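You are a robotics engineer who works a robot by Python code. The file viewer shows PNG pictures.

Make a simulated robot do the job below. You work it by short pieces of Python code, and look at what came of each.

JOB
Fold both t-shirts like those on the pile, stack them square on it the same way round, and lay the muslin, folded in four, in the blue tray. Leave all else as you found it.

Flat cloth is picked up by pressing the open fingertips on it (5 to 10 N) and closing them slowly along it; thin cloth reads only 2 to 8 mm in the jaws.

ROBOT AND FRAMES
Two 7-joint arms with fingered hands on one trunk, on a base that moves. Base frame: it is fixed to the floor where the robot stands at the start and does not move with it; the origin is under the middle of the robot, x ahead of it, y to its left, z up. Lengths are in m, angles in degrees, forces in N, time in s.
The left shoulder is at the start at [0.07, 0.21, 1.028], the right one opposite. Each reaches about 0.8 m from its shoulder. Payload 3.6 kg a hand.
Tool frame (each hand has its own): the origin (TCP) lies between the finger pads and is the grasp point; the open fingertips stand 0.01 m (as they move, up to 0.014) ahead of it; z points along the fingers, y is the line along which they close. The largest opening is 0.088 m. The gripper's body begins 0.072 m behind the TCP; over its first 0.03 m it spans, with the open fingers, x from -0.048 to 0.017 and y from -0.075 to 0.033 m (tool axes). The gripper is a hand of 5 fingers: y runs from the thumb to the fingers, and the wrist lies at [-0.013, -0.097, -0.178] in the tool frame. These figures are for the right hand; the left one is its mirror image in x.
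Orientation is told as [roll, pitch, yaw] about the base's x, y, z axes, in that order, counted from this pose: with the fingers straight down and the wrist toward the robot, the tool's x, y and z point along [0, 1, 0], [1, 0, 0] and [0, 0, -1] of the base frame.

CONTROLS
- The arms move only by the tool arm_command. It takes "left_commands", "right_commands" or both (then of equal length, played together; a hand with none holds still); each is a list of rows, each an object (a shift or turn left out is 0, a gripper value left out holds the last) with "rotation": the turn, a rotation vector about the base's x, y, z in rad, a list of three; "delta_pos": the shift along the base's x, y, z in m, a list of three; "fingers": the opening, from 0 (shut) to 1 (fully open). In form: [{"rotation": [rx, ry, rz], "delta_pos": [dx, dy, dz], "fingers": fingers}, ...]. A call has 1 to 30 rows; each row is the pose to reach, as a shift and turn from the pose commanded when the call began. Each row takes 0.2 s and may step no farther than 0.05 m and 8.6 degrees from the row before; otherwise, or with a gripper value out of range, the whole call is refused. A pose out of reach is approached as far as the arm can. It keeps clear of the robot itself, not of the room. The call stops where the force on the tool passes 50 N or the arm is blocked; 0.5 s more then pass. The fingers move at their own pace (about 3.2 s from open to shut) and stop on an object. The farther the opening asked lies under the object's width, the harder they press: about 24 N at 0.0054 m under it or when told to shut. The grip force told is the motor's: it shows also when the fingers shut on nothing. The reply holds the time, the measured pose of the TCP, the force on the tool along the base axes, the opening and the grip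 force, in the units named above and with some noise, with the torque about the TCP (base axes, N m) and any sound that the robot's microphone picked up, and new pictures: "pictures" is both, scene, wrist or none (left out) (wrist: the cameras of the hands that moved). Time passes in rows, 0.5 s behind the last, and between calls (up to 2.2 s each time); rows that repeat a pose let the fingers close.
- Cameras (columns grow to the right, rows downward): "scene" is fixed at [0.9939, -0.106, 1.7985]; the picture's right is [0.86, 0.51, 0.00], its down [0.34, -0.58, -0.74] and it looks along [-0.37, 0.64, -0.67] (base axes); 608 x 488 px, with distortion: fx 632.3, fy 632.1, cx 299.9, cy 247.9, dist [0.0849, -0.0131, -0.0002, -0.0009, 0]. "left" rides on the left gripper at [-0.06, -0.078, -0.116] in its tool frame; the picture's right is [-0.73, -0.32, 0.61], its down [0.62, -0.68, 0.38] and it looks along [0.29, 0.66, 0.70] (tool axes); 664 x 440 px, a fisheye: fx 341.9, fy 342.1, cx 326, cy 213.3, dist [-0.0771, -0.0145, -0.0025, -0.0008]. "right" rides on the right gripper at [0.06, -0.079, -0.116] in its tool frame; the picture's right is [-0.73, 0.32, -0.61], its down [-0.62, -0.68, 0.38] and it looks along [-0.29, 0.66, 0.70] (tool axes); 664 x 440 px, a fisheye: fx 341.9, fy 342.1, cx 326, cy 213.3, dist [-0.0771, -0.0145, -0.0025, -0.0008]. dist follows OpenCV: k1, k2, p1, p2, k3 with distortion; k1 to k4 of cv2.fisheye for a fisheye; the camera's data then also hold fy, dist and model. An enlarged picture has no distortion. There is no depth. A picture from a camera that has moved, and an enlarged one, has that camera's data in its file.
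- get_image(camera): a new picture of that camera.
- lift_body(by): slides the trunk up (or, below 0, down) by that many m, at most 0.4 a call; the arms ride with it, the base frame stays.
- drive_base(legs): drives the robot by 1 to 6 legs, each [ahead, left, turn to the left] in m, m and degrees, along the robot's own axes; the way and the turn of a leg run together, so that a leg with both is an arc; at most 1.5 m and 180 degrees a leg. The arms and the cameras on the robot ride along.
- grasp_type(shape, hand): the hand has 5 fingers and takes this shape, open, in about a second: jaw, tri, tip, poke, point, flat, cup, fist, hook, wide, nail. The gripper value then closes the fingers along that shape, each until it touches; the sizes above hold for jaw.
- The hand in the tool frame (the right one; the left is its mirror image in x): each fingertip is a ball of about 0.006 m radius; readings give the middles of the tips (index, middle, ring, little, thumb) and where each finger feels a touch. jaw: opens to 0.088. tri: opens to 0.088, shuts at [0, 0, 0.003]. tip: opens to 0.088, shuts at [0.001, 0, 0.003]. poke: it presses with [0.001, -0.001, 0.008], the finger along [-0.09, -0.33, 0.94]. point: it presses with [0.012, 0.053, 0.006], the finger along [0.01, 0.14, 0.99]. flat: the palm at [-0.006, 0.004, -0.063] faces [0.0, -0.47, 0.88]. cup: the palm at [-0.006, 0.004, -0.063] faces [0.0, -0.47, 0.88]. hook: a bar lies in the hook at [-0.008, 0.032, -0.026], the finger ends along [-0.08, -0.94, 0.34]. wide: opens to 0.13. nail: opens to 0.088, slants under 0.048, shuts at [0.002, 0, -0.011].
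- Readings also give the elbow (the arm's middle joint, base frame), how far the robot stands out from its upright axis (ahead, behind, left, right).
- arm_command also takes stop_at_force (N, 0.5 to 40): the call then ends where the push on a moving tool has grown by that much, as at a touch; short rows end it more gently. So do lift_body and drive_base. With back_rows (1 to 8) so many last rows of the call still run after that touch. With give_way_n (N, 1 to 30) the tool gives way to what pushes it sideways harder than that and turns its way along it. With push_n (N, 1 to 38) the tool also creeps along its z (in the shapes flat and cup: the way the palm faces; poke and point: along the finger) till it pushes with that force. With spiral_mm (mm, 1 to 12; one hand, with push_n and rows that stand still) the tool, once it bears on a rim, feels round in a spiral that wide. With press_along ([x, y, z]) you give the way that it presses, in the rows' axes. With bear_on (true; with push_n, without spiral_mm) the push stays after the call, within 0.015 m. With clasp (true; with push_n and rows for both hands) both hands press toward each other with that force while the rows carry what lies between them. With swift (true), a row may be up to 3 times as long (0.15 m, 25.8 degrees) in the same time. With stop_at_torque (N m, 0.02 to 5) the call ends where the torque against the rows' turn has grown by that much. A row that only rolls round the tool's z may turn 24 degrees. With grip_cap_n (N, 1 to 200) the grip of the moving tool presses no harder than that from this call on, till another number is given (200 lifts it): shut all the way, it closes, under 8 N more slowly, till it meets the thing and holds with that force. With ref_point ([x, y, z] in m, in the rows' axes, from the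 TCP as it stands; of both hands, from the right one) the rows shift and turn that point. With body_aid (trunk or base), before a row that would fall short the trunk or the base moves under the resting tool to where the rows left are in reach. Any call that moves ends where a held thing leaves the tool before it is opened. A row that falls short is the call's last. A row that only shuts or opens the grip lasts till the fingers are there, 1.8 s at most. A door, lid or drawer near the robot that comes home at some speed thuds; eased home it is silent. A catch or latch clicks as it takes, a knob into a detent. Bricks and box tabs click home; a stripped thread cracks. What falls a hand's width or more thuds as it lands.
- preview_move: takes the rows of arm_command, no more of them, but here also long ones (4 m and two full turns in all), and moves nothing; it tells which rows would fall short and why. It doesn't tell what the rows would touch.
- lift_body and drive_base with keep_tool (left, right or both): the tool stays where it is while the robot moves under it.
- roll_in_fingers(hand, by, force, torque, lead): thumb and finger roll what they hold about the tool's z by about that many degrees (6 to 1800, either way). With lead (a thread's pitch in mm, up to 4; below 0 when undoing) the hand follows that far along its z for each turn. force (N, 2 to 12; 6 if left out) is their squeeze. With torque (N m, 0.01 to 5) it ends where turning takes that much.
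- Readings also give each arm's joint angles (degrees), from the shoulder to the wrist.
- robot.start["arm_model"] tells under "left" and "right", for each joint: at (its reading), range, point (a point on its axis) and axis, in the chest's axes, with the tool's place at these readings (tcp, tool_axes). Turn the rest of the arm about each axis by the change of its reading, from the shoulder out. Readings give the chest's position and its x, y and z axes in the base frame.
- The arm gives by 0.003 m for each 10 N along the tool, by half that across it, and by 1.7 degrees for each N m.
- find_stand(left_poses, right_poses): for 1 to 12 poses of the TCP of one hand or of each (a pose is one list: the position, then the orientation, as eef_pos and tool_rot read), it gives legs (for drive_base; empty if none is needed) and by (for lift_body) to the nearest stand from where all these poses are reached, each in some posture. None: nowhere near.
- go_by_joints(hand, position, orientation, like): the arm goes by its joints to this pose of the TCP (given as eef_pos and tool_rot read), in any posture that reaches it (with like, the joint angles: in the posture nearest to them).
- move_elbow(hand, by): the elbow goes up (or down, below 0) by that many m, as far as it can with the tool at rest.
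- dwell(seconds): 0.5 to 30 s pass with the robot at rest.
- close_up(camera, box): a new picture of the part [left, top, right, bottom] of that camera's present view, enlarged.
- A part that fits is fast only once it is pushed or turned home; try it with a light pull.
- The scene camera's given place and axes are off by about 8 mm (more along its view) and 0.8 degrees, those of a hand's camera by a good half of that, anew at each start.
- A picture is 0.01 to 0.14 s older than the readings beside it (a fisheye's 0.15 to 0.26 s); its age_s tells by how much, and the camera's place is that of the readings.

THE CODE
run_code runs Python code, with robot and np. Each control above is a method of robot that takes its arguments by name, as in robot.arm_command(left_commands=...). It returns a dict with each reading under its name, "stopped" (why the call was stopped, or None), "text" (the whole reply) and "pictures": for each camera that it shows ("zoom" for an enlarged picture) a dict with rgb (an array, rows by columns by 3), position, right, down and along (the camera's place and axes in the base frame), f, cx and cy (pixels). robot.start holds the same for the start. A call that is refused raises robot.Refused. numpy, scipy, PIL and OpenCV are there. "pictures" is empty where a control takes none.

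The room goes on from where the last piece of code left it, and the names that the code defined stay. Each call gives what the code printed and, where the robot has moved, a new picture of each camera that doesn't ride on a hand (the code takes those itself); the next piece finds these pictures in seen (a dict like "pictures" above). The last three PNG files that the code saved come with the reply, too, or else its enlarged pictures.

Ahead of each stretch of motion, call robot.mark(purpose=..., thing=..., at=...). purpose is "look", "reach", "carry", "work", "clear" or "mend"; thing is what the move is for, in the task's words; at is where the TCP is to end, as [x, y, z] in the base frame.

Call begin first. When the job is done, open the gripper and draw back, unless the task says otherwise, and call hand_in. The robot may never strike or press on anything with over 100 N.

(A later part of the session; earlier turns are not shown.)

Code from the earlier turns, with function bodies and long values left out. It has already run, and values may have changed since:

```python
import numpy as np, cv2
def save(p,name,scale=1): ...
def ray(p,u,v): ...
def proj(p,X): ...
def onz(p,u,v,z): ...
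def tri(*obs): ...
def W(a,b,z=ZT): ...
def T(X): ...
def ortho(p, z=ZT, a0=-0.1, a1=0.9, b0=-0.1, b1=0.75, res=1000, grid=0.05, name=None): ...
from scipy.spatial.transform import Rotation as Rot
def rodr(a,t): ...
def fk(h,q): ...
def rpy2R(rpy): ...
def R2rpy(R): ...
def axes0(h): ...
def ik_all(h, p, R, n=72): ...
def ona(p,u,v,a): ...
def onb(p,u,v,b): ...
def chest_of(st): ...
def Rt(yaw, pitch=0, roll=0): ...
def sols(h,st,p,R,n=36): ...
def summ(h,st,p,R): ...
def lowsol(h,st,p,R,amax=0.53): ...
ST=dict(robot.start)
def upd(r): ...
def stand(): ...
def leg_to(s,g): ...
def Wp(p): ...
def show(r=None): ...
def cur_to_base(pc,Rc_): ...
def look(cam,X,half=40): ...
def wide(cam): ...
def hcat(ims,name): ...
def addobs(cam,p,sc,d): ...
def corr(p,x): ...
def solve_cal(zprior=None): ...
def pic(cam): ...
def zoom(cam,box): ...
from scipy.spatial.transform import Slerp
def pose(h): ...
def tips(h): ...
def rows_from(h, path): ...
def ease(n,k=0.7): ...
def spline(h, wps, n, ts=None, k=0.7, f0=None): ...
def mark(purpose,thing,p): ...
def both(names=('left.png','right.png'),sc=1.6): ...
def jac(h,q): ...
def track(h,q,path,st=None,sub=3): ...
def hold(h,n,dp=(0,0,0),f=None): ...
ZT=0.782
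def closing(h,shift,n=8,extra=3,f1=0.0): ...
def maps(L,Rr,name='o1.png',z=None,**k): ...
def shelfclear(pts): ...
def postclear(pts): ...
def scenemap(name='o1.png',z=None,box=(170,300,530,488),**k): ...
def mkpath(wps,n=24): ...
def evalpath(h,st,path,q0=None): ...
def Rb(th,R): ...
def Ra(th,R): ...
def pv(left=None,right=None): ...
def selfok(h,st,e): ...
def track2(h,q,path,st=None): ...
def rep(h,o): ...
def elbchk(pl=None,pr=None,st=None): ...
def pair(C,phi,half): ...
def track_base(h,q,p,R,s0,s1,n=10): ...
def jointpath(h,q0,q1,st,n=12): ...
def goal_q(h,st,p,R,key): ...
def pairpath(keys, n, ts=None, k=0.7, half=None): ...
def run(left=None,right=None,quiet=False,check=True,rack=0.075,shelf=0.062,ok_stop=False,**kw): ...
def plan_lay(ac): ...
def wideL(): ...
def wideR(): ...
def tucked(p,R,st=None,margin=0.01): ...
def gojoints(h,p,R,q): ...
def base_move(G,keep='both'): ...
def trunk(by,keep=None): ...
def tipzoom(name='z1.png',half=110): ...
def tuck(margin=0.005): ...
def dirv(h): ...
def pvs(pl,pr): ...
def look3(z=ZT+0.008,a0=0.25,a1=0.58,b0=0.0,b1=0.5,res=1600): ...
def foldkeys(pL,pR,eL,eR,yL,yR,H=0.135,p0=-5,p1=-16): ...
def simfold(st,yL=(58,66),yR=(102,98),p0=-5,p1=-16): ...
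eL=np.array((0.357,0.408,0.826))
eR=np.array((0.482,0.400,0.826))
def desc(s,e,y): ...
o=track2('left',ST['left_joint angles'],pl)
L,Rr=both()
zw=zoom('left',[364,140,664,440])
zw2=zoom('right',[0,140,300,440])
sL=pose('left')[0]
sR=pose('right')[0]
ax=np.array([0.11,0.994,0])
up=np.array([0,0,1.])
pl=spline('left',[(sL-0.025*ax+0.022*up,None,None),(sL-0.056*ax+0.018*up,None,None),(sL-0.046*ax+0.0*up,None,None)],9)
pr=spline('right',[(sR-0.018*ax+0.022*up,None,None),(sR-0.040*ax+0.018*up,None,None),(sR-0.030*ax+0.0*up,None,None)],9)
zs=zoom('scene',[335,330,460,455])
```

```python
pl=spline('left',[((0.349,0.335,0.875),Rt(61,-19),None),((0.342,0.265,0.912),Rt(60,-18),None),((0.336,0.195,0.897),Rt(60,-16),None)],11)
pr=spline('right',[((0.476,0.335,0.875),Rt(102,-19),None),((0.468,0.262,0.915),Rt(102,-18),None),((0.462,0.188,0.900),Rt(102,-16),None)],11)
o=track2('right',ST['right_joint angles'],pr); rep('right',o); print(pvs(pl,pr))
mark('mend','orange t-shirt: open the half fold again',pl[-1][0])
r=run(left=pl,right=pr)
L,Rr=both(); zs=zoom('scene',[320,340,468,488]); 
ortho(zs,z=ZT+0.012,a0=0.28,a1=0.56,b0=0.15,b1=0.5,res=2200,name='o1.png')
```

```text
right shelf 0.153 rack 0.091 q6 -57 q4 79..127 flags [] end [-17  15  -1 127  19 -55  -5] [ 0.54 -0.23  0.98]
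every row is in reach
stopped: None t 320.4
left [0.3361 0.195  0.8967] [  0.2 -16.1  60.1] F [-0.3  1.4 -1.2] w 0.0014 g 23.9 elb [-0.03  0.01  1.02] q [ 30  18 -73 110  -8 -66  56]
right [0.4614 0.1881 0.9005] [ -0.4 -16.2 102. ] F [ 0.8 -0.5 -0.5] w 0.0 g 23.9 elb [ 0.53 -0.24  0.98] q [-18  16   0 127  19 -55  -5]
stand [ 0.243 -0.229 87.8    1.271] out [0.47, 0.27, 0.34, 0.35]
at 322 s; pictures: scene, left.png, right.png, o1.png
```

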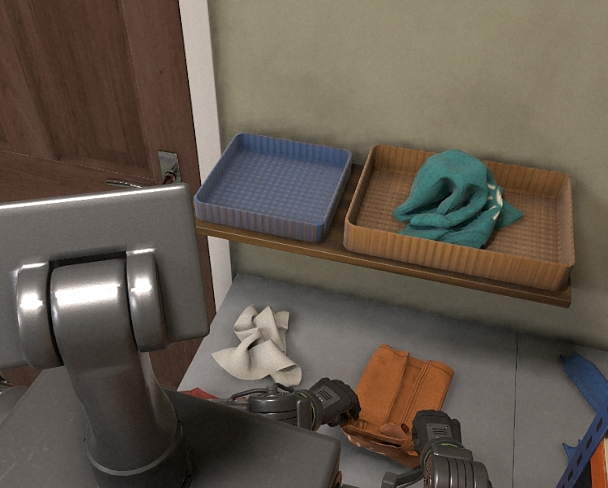

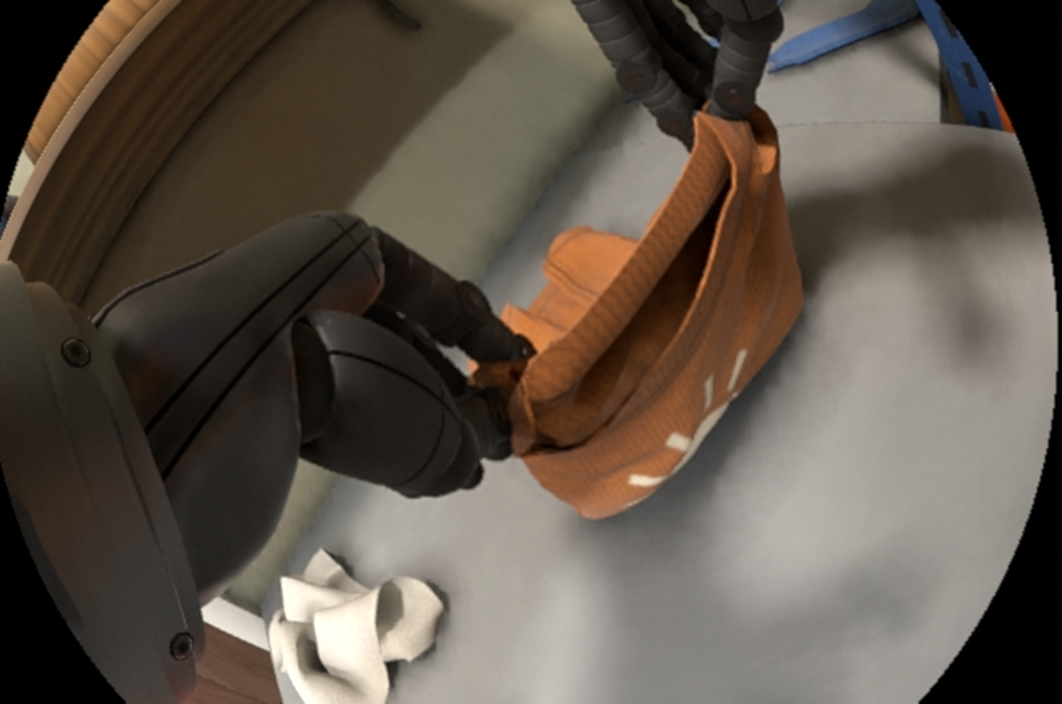

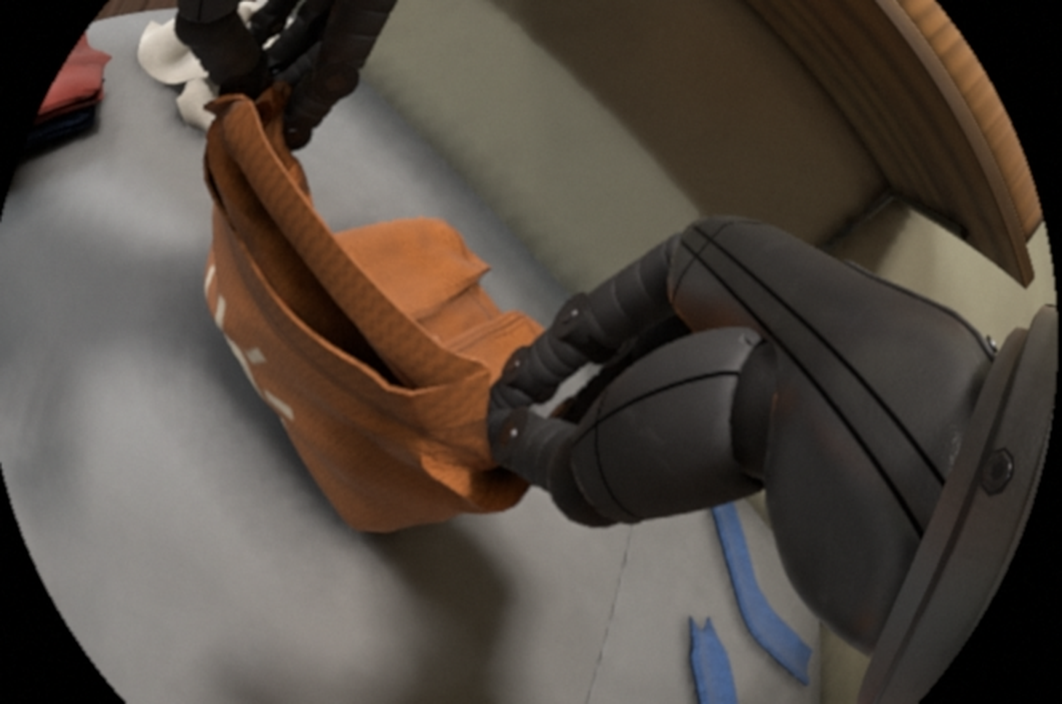

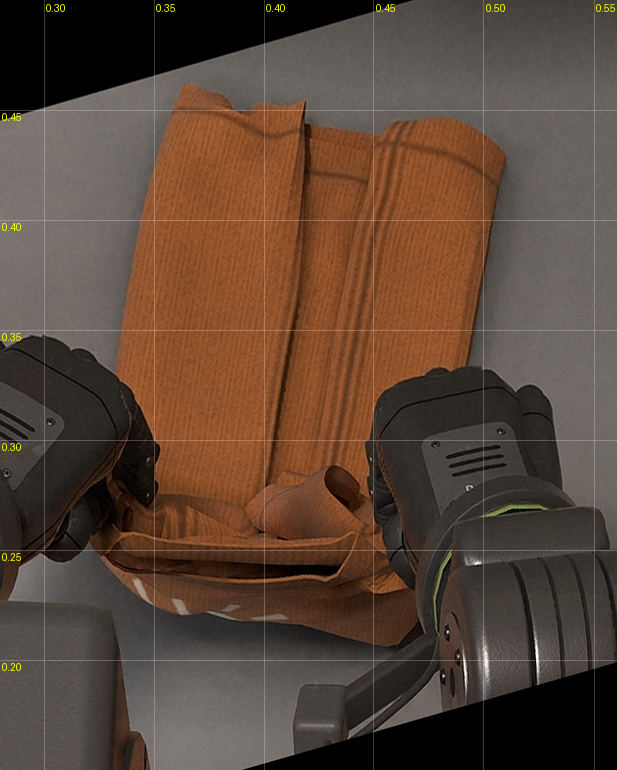

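```python
eL=np.array((0.350,0.366,0.823)); eR=np.array((0.477,0.357,0.823))
pl=spline('left',[((0.341,0.255,0.897),Rt(60,-18),None),((0.346,0.315,0.868),Rt(60,-20),None),(eL,Rt(60,-24),None)],11)
pr=spline('right',[((0.467,0.247,0.899),Rt(101,-18),None),((0.473,0.307,0.869),Rt(100,-20),None),(eR,Rt(100,-24),None)],11)
o=track2('right',ST['right_joint angles'],pr); rep('right',o); print(pvs(pl,pr))
mark('work','orange t-shirt: fold the collar end onto the hem',eL)
r=run(left=pl,right=pr)
zs=zoom('scene',[335,330,460,455]); save(zs,'z1.png',1.3)
ortho(zs,z=ZT+0.015,a0=0.28,a1=0.56,b0=0.2,b1=0.5,res=2400,name='o1.png')
```

```text
right shelf 0.180 rack 0.098 q6 -55 q4 80..126 flags [] end [ 10  13  -8  80  27 -28 -14] [ 0.53 -0.09  0.98]
every row is in reach
stopped: None t 326.9
left [0.3499 0.3663 0.8227] [ -0.3 -24.   59.9] F [ 0.2  1.2 -1.7] w 0.0014 g 23.9 elb [0.05 0.05 1.04] q [ 39   4 -67  58 -13 -26  59]
right [0.4779 0.3569 0.8221] [  0.3 -23.9 100. ] F [ 0.7 -1.5  0.2] w 0.0 g 23.9 elb [ 0.53 -0.09  0.98] q [ 10  14  -9  80  28 -28 -14]
stand [ 0.243 -0.229 87.8    1.272] out [0.63, 0.27, 0.28, 0.34]
at 327 s; pictures: scene, z1.png, o1.png
```

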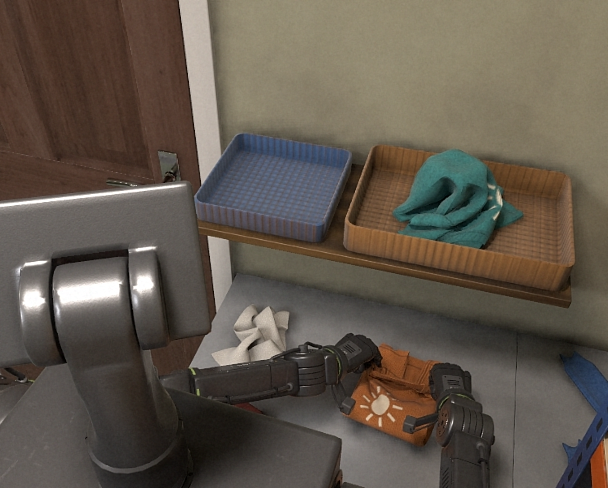

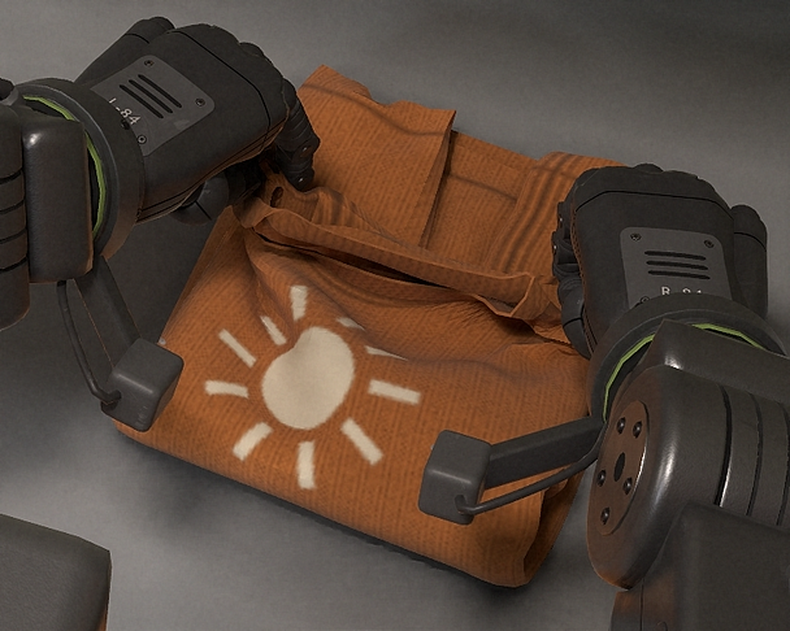

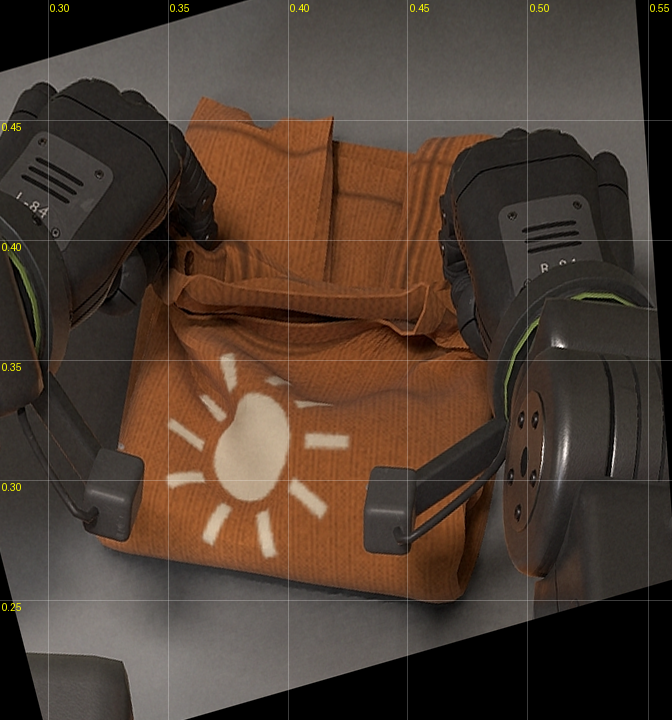

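```python
sL=pose('left')[0]; sR=pose('right')[0]
def brush(s,e,R0_,R1,n=7,f=0.34,zb=0.817):
    out=[(s+np.array([0,0.003,-0.002]),R0_,0.1),(s+np.array([0,0.008,-0.004]),R0_,0.2),(s+np.array([0,0.014,-0.005]),R0_,0.3)]
    a=out[-1][0].copy(); S=Slerp([0,1],Rot.from_matrix([R0_,R1]))
    for i in range(1,n+1):
        t=i/n; p=a*(1-t)+np.array([e[0],e[1],zb])*t; out.append((p,S(t).as_matrix(),f))
    e=out[-1][0]
    out+=[(e+np.array(d),R1,f) for d in [(0,0.003,0.006),(0,0.002,0.018),(-0.002,-0.008,0.034),(-0.006,-0.03,0.048),(-0.011,-0.055,0.056),(-0.014,-0.07,0.058)]]
    return out
pl=brush(sL,(0.382,0.447),Rt(60,-24),Rt(68,-26),zb=0.819); pr=brush(sR,(0.486,0.436),Rt(100,-24),Rt(98,-24),zb=0.818)
o=track2('right',ST['right_joint angles'],pr); rep('right',o); o=track2('left',ST['left_joint angles'],pl); rep('left',o); print(pvs(pl,pr))
```

```text
right shelf 0.138 rack 0.096 q6 -38 q4 54..89 flags [] end [ 11  11  -5  89  19 -38  -8] [ 0.52 -0.08  0.98]
  left shelf 0.130 rack 0.331 q6 -43 q4 17..64 flags [(7, 'X'), (8, 'X'), (9, 'X'), (10, 'X'), (11, 'X'), (12, 'X')] end [ 55   4 -91  64  -9 -43  87] [0.05 0.1  1.1 ]
left hand would fall short: row 8, 9, 10, 11, 12 (row 8: the arm is stretched; short by 0.008 m and 1.0 degrees; another posture of the arm reaches the last pose; with bo
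at 330 s; pictures: scene
```

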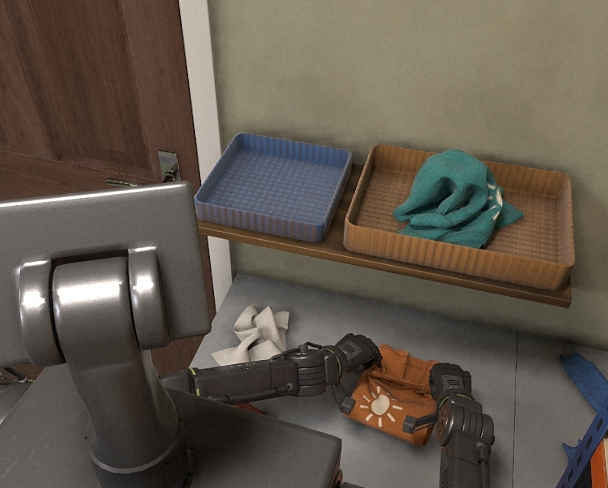

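```python
mark('work','orange t-shirt: smooth the collar end flat',(0.382,0.447,0.819))
trunk(-0.042,keep='both'); print(stand(),pose('left')[0],pose('right')[0])
sL=pose('left')[0]; sR=pose('right')[0]
pl=brush(sL,(0.380,0.445),Rt(60,-24),Rt(66,-22),zb=0.818); pr=brush(sR,(0.486,0.436),Rt(100,-24),Rt(98,-22),zb=0.818)
o=track2('right',ST['right_joint angles'],pr); rep('right',o); o=track2('left',ST['left_joint angles'],pl); rep('left',o); print(pvs(pl,pr))
r=run(left=pl,right=pr)
L,Rr=both()
zs=zoom('scene',[335,330,460,455]); 
ortho(zs,z=ZT+0.018,a0=0.28,a1=0.56,b0=0.2,b1=0.5,res=2400,name='o1.png')
```

```text
(np.float64(0.2431), np.float64(-0.229), 87.8, 1.2293) [0.3503 0.3666 0.8232] [0.4773 0.357  0.8223]
  right shelf 0.131 rack 0.098 q6 -49 q4 65..95 flags [] end [ 13  11  -4  95  17 -49  -6] [ 0.52 -0.07  0.94]
  left shelf 0.119 rack 0.336 q6 -47 q4 10..72 flags [(9, 'X'), (10, 'X'), (11, 'J15')] end [ 45   4 -66  72  -1 -47  54] [0.05 0.07 1.02]
every row is in reach
stopped: None t 335.4
left [0.3655 0.3752 0.8757] [  0.1 -22.   66.1] F [-0.6  1.5 -1.3] w 0.0292 g 0.0 elb [0.03 0.12 1.08] q [ 60   8 -89  73   4 -47  76]
right [0.4725 0.3668 0.8757] [ -0.1 -22.3  97.8] F [ 0.9 -0.8 -0.3] w 0.0287 g 0.0 elb [ 0.53 -0.08  0.95] q [ 13  14  -7  96  18 -48  -2]
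stand [ 0.243 -0.229 87.8    1.23 ] out [0.65, 0.27, 0.28, 0.34]
at 335 s; pictures: scene, left.png, right.png, o1.png
```

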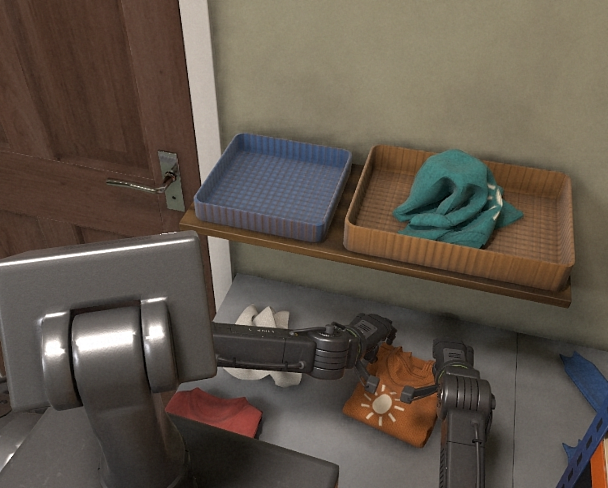

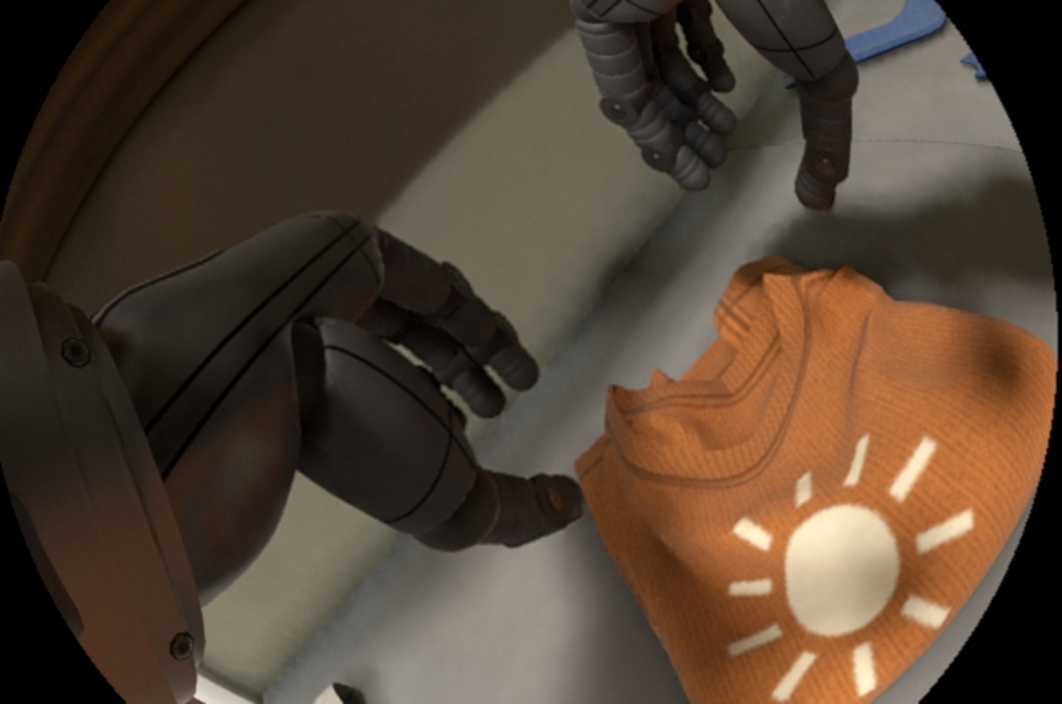

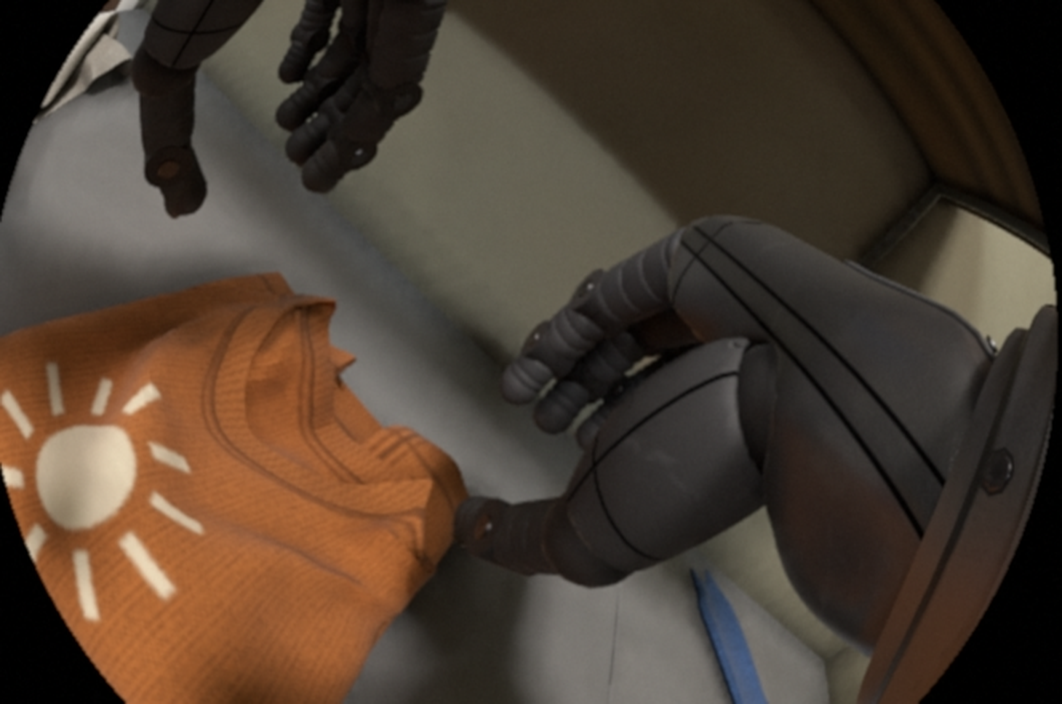

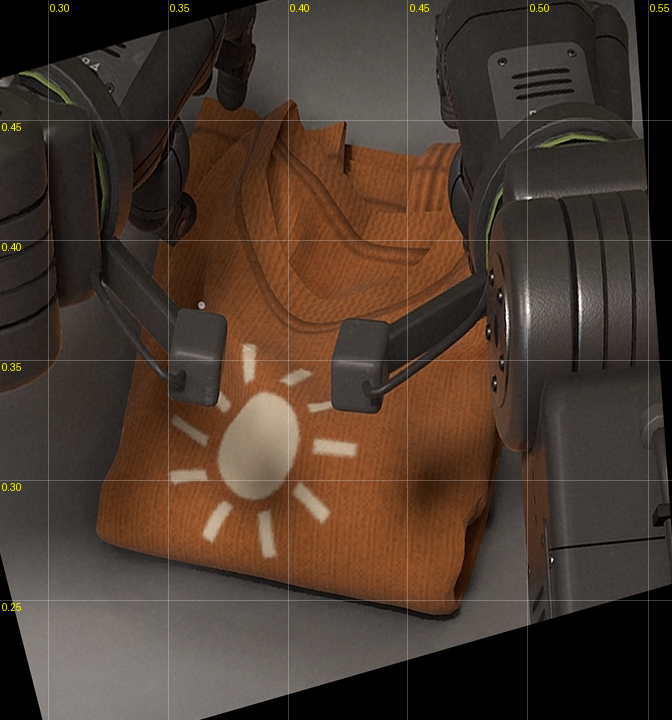

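```python
z3=zoom('left',[420,130,664,374]); save(z3,'z3.png',1.3)
z1=zoom('right',[100,220,320,440]); save(z1,'z1.png',1.3)
hcat([ortho(L,z=ZT+0.018,a0=0.3,a1=0.56,b0=0.24,b1=0.5,res=2600),ortho(Rr,z=ZT+0.018,a0=0.3,a1=0.56,b0=0.24,b1=0.5,res=2600)],'o1.png')
```

```text
at 335 s; pictures: z3.png, z1.png, o1.png
```

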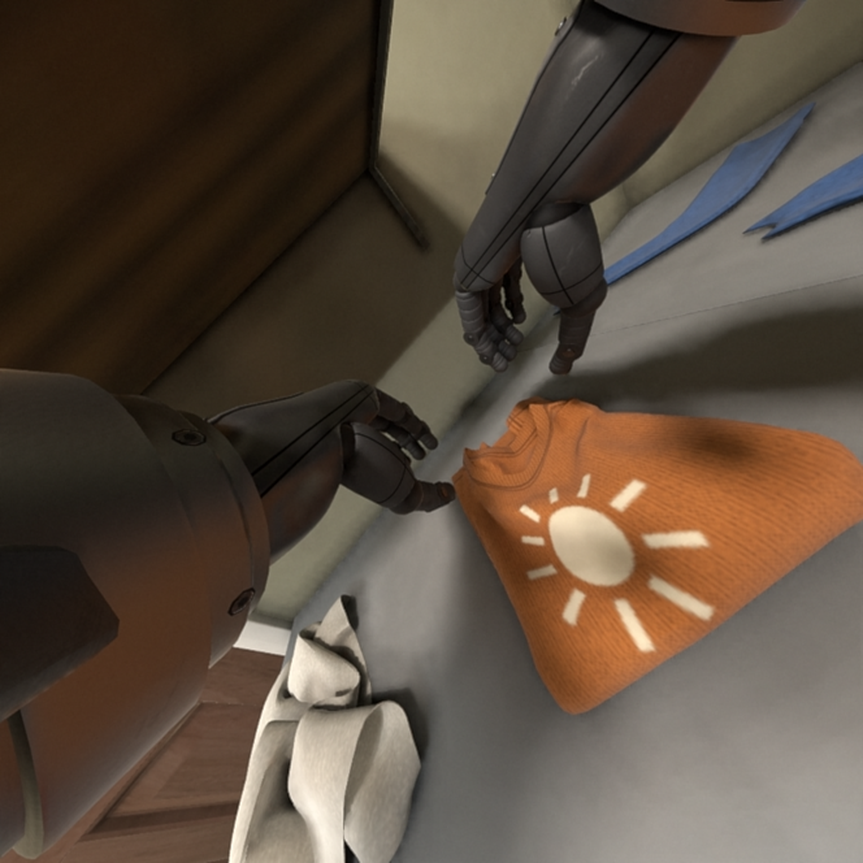

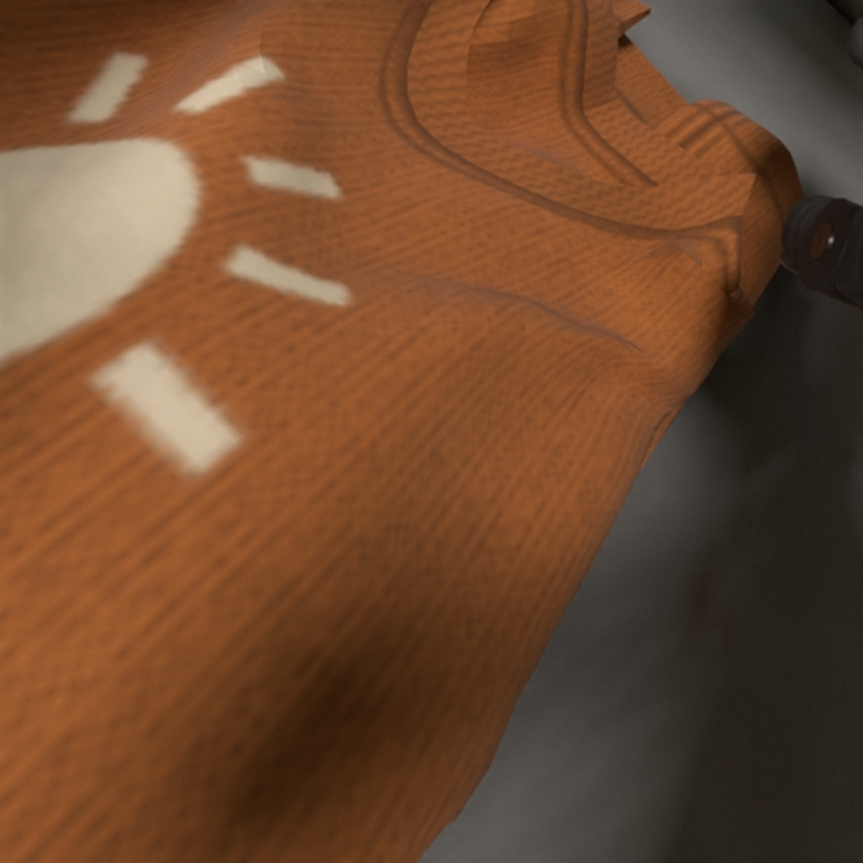

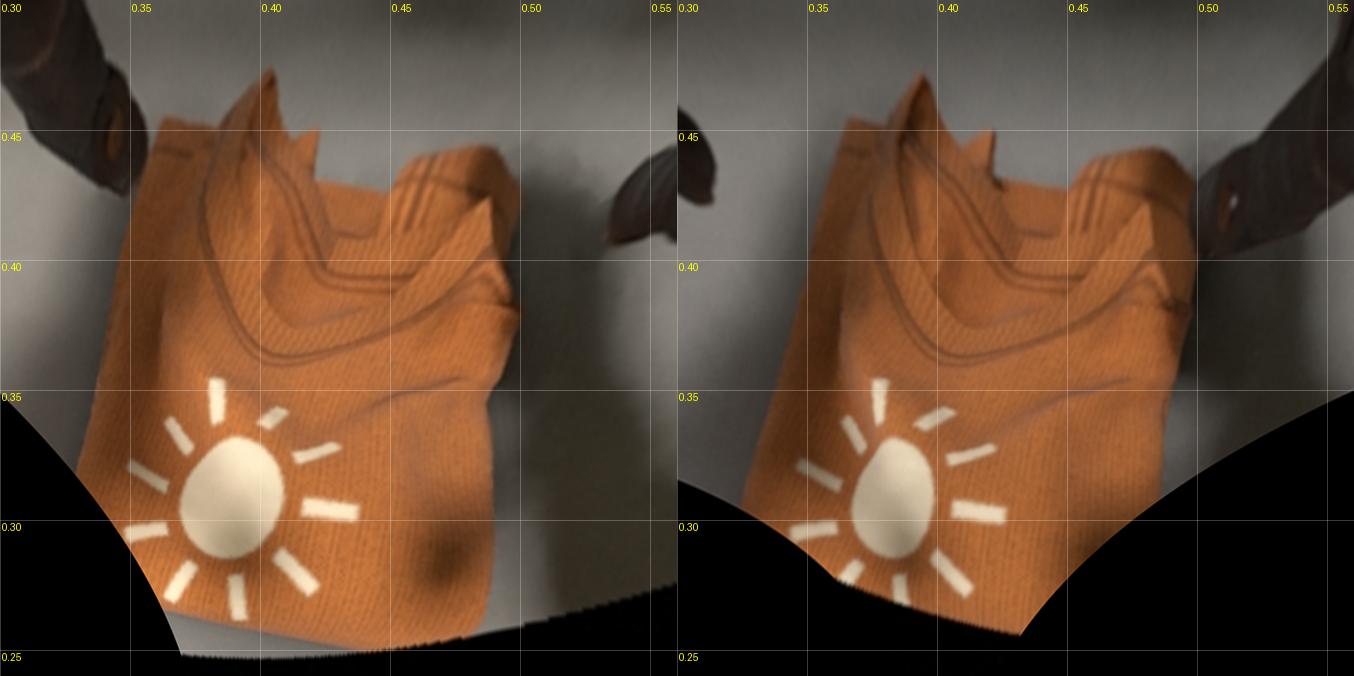

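```python
def simpath(st,keysL,keysR,n=40,qR=None,qL=None,verbose=True):
    if qR is None: qR=tucked(keysR[0][0],keysR[0][1],st=st)[1]
    oR=track2('right',qR,mkpath(keysR,n),st=st)
    if qL is None:
        so=[x for x in sols('left',st,keysL[0][0],keysL[0][1],180) if x[1][5]<0 and x[3]>4 and abs(x[0])<100 and selfok('left',st,x[2])]
        qL=min(so,key=lambda x:x[2][2])[1]
    oL=track2('left',qL,mkpath(keysL,n),st=st)
    if verbose: rep('left',oL); rep('right',oR)
    return oL,oR
def pk(C,phi,yL,yR,pit,half=0.056):
    a,b=pair(np.array(C,float),phi,half); return (a,Rt(phi+yL,pit)),(b,Rt(phi+yR,pit))
K=[((0.40,0.27,0.84),82,8),((0.40,0.27,0.80),82,10),((0.395,0.24,0.88),82,-5),((0.385,0.15,0.96),84,-15),((0.25,0.09,1.01),88,-20),((0.098,0.06,1.0),90,-20),((0.098,0.13,0.93),90,-22),((0.098,0.21,0.85),90,-24),((0.098,0.27,0.85),90,-24)]
kk=[pk(C,phi,-18,18,pit) for C,phi,pit in K]
for st in [(0.243,-0.229,87.8,1.39),(0.243,-0.229,87.8,1.34),(0.2,-0.266,88,1.39),(0.2,-0.266,88,1.34),(0.2,-0.266,88,1.30)]:
    print(st)
    try: simpath(st,[k[0] for k in kk],[k[1] for k in kk],48)
    except Exception as e: print(e)
```

```text
(0.243, -0.229, 87.8, 1.39)
  left shelf 0.133 rack 0.320 q6 -71 q4 14..139 flags [(1, 'J19'), (2, 'X'), (3, 'X'), (4, 'X'), (5, 'X'), (6, 'X'), (7, 'X')] end [ 17  43 -64  78 -62 -20 117] [-0.15 -0.06  1.16]
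  right shelf 0.155 rack 0.135 q6 -65 q4 52..135 flags [(26, 'J15'), (27, 'J17')] end [ 24  -3 -70  52 -49 -34  90] [ 0.42 -0.03  1.12]
(0.243, -0.229, 87.8, 1.34)
  left shelf 0.133 rack 0.319 q6 -74 q4 42..142 flags [(24, 'X'), (25, 'X'), (26, 'X'), (27, 'X'), (28, 'X'), (29, 'X'), (30, 'X'), (31, 'X')] end [ 10  46 -50  91 -34 -19  84] [-0.17 -0.09  1.12]
  right shelf 0.155 rack 0.135 q6 -79 q4 69..144 flags [] end [ 21   1 -63  69 -38 -39  71] [ 0.44 -0.05  1.06]
(0.2, -0.266, 88, 1.39)
min() iterable argument is empty
(0.2, -0.266, 88, 1.34)
min() iterable argument is empty
(0.2, -0.266, 88, 1.3)
  left shelf 0.133 rack 0.319 q6 -80 q4 17..143 flags [(2, 'X'), (3, 'X'), (4, 'X'), (5, 'X'), (6, 'X'), (7, 'X'), (25, 'X'), (26, 'X'), (27, 'X'), (28, 'X'), (29, 'X'), (30, 'X'), (31, 'X'), (32, 'X')] end [ 10  36 -40  94  -5 -25  46] [-0.17 -0.12  1.05]
  right shelf 0.155 rack 0.134 q6 -78 q4 74..143 flags [(21, 'X'), (22, 'X'), (23, 'X'), (24, 'X'), (25, 'X'), (26, 'J31')] end [ 18   3 -49  78 -25 -37  48] [ 0.41 -0.09  1.01]
at 335 s; pictures: none, as the robot has not moved
```

```python
C0=np.array([0.408,0.322,0.83]); 
keys=[(C0+[0,0.005,0.012],81,64,98,-8,-8,0.052),(C0+[0,0,-0.012],81,64,98,-6,-6,0.052)]
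pl,pr=pairpath(keys,7); print(pvs(pl,pr))
oL=track2('left',ST['left_joint angles'],pl); oR=track2('right',ST['right_joint angles'],pr); rep('left',oL); rep('right',oR)
k1=pk((0.408,0.322,0.805),81,-17,17,-6,0.052); k2=pk((0.322,0.145,0.805),90,-17,17,-6,0.052)
simpath(stand(),[k1[0],k2[0]],[k1[1],k2[1]],16,qR=oR[-1][0],qL=oL[-1][0]); None
```

```text
every row is in reach
  left shelf 0.135 rack 0.330 q6 -50 q4 70..75 flags [] end [ 60   6 -93  70  24 -48  65] [0.04 0.11 1.08]
  right shelf 0.149 rack 0.105 q6 -62 q4 96..99 flags [] end [ 11  13 -10  96  14 -61   1] [ 0.52 -0.09  0.94]
  left shelf 0.162 rack 0.330 q6 -79 q4 67..115 flags [] end [ 46  26 -99 115  -1 -79  87] [-0.06  0.06  1.03]
  right shelf 0.183 rack 0.117 q6 -61 q4 93..124 flags [] end [-18  12 -17 124   4 -60   2] [ 0.51 -0.24  0.93]
at 335 s; pictures: scene
```

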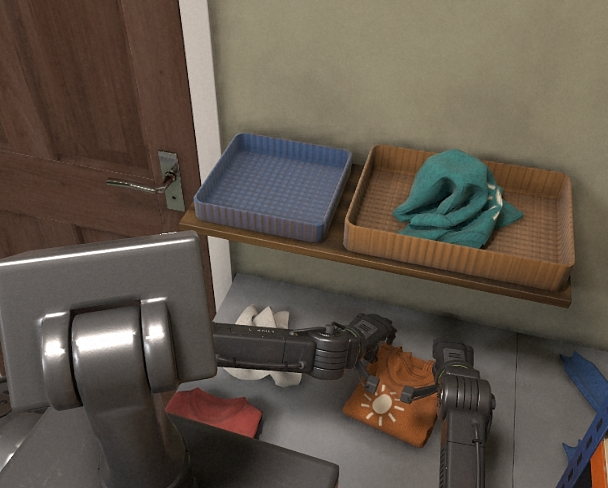

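```python
keys=[(C0+[0,0.005,0.014],81,64,98,-9,-9,0.050),(C0+[0,0,-0.016],81,64,98,-7,-7,0.050)]
pl,pr=pairpath(keys,7)
mark('reach','orange t-shirt: fingertips on the packet',pl[-1][0])
r=run(left=pl,right=pr,quiet=True); print(r['left_force'],r['right_force'])
r=run(left=hold('left',4,(0,0,-0.004)),right=hold('right',4,(0,0,-0.004)),push_n=3,quiet=True,check=False); print(pose('left')[0],pose('right')[0],r['left_force'],r['right_force'])
zc=(pose('left')[0][2]+pose('right')[0][2])/2
pl,pr=pairpath([((0.322,0.147,zc),90,73,107,-10,-10,0.050)],14)
dz=(pose('right')[0][2]-pose('left')[0][2])/2
pl=[(np.r_[p[:2],zc-dz],R,f) for p,R,f in pl]; pr=[(np.r_[p[:2],zc+dz],R,f) for p,R,f in pr]
mark('carry','orange t-shirt: slide it out from under the shelf',pl[-1][0])
r=run(left=pl,right=pr,push_n=3)
L,Rr=both()
```

```text
[-0.7, 0.5, -0.2] [0.9, -0.8, 0.8]
[0.3597 0.3297 0.8062] [0.4572 0.3133 0.8106] [-0.4, 0.6, 0.3] [0.4, -0.7, 0.2]
stopped: None t 342.2
left [0.2727 0.1493 0.7995] [-0.5 -9.8 73.3] F [ 1.2  5.4 15.1] w 0.0299 g 0.1 elb [-0.07  0.04  1.01] q [ 40  26 -95 113  -9 -77  85]
right [0.3715 0.149  0.8007] [ 1.000e-01 -9.900e+00  1.069e+02] F [2.3 1.5 9.7] w 0.0296 g 0.1 elb [ 0.51 -0.25  0.94] q [-20  13 -16 123   5 -53   2]
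stand [ 0.243 -0.229 87.8    1.23 ] out [0.43, 0.27, 0.37, 0.33]
at 342 s; pictures: scene, left.png, right.png
```

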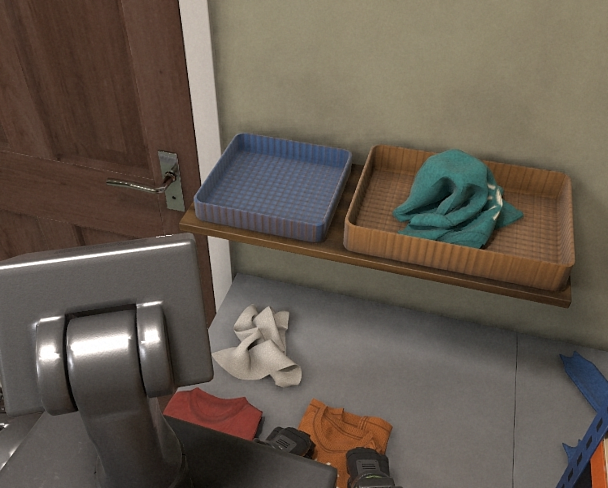

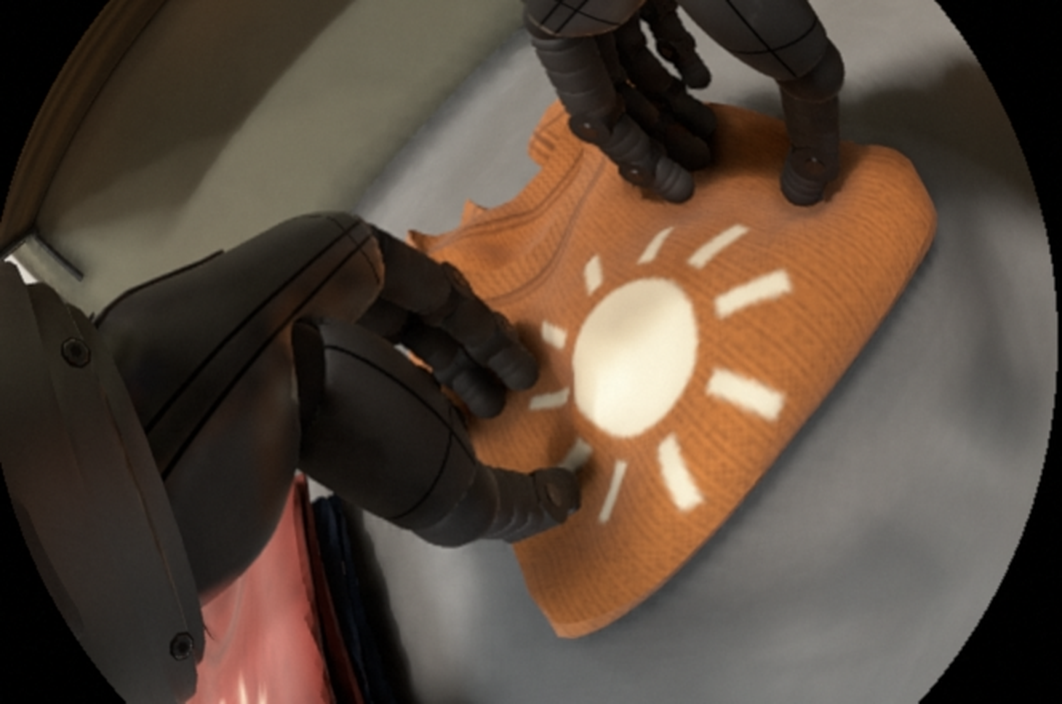

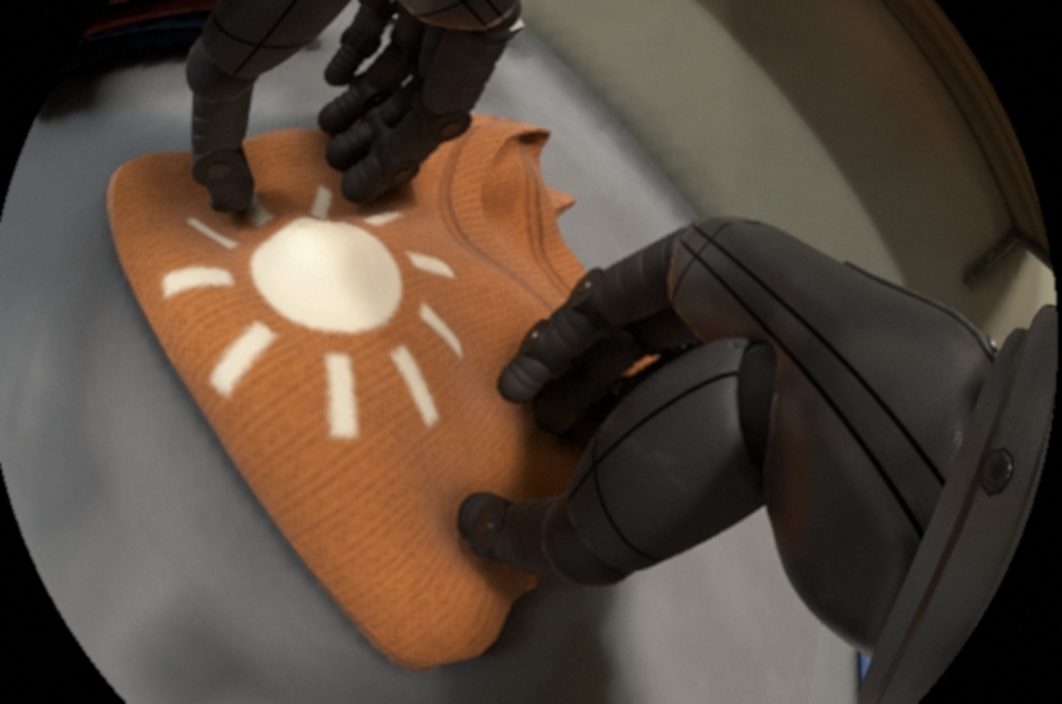

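```python
mark('reach','orange t-shirt: open end of the packet',(0.27,0.26,0.80))
trunk(0.085); print(stand(),pose('left')[0],pose('right')[0])
L,Rr=both(); maps(L,Rr,'o1.png',z=ZT+0.02,a0=0.12,a1=0.46,b0=0.02,b1=0.36,res=2200)
```

```text
(np.float64(0.2431), np.float64(-0.229), 87.8, 1.3139) [0.2722 0.149  0.8771] [0.3715 0.1493 0.8814]
at 344 s; pictures: scene, left.png, right.png, o1.png
```

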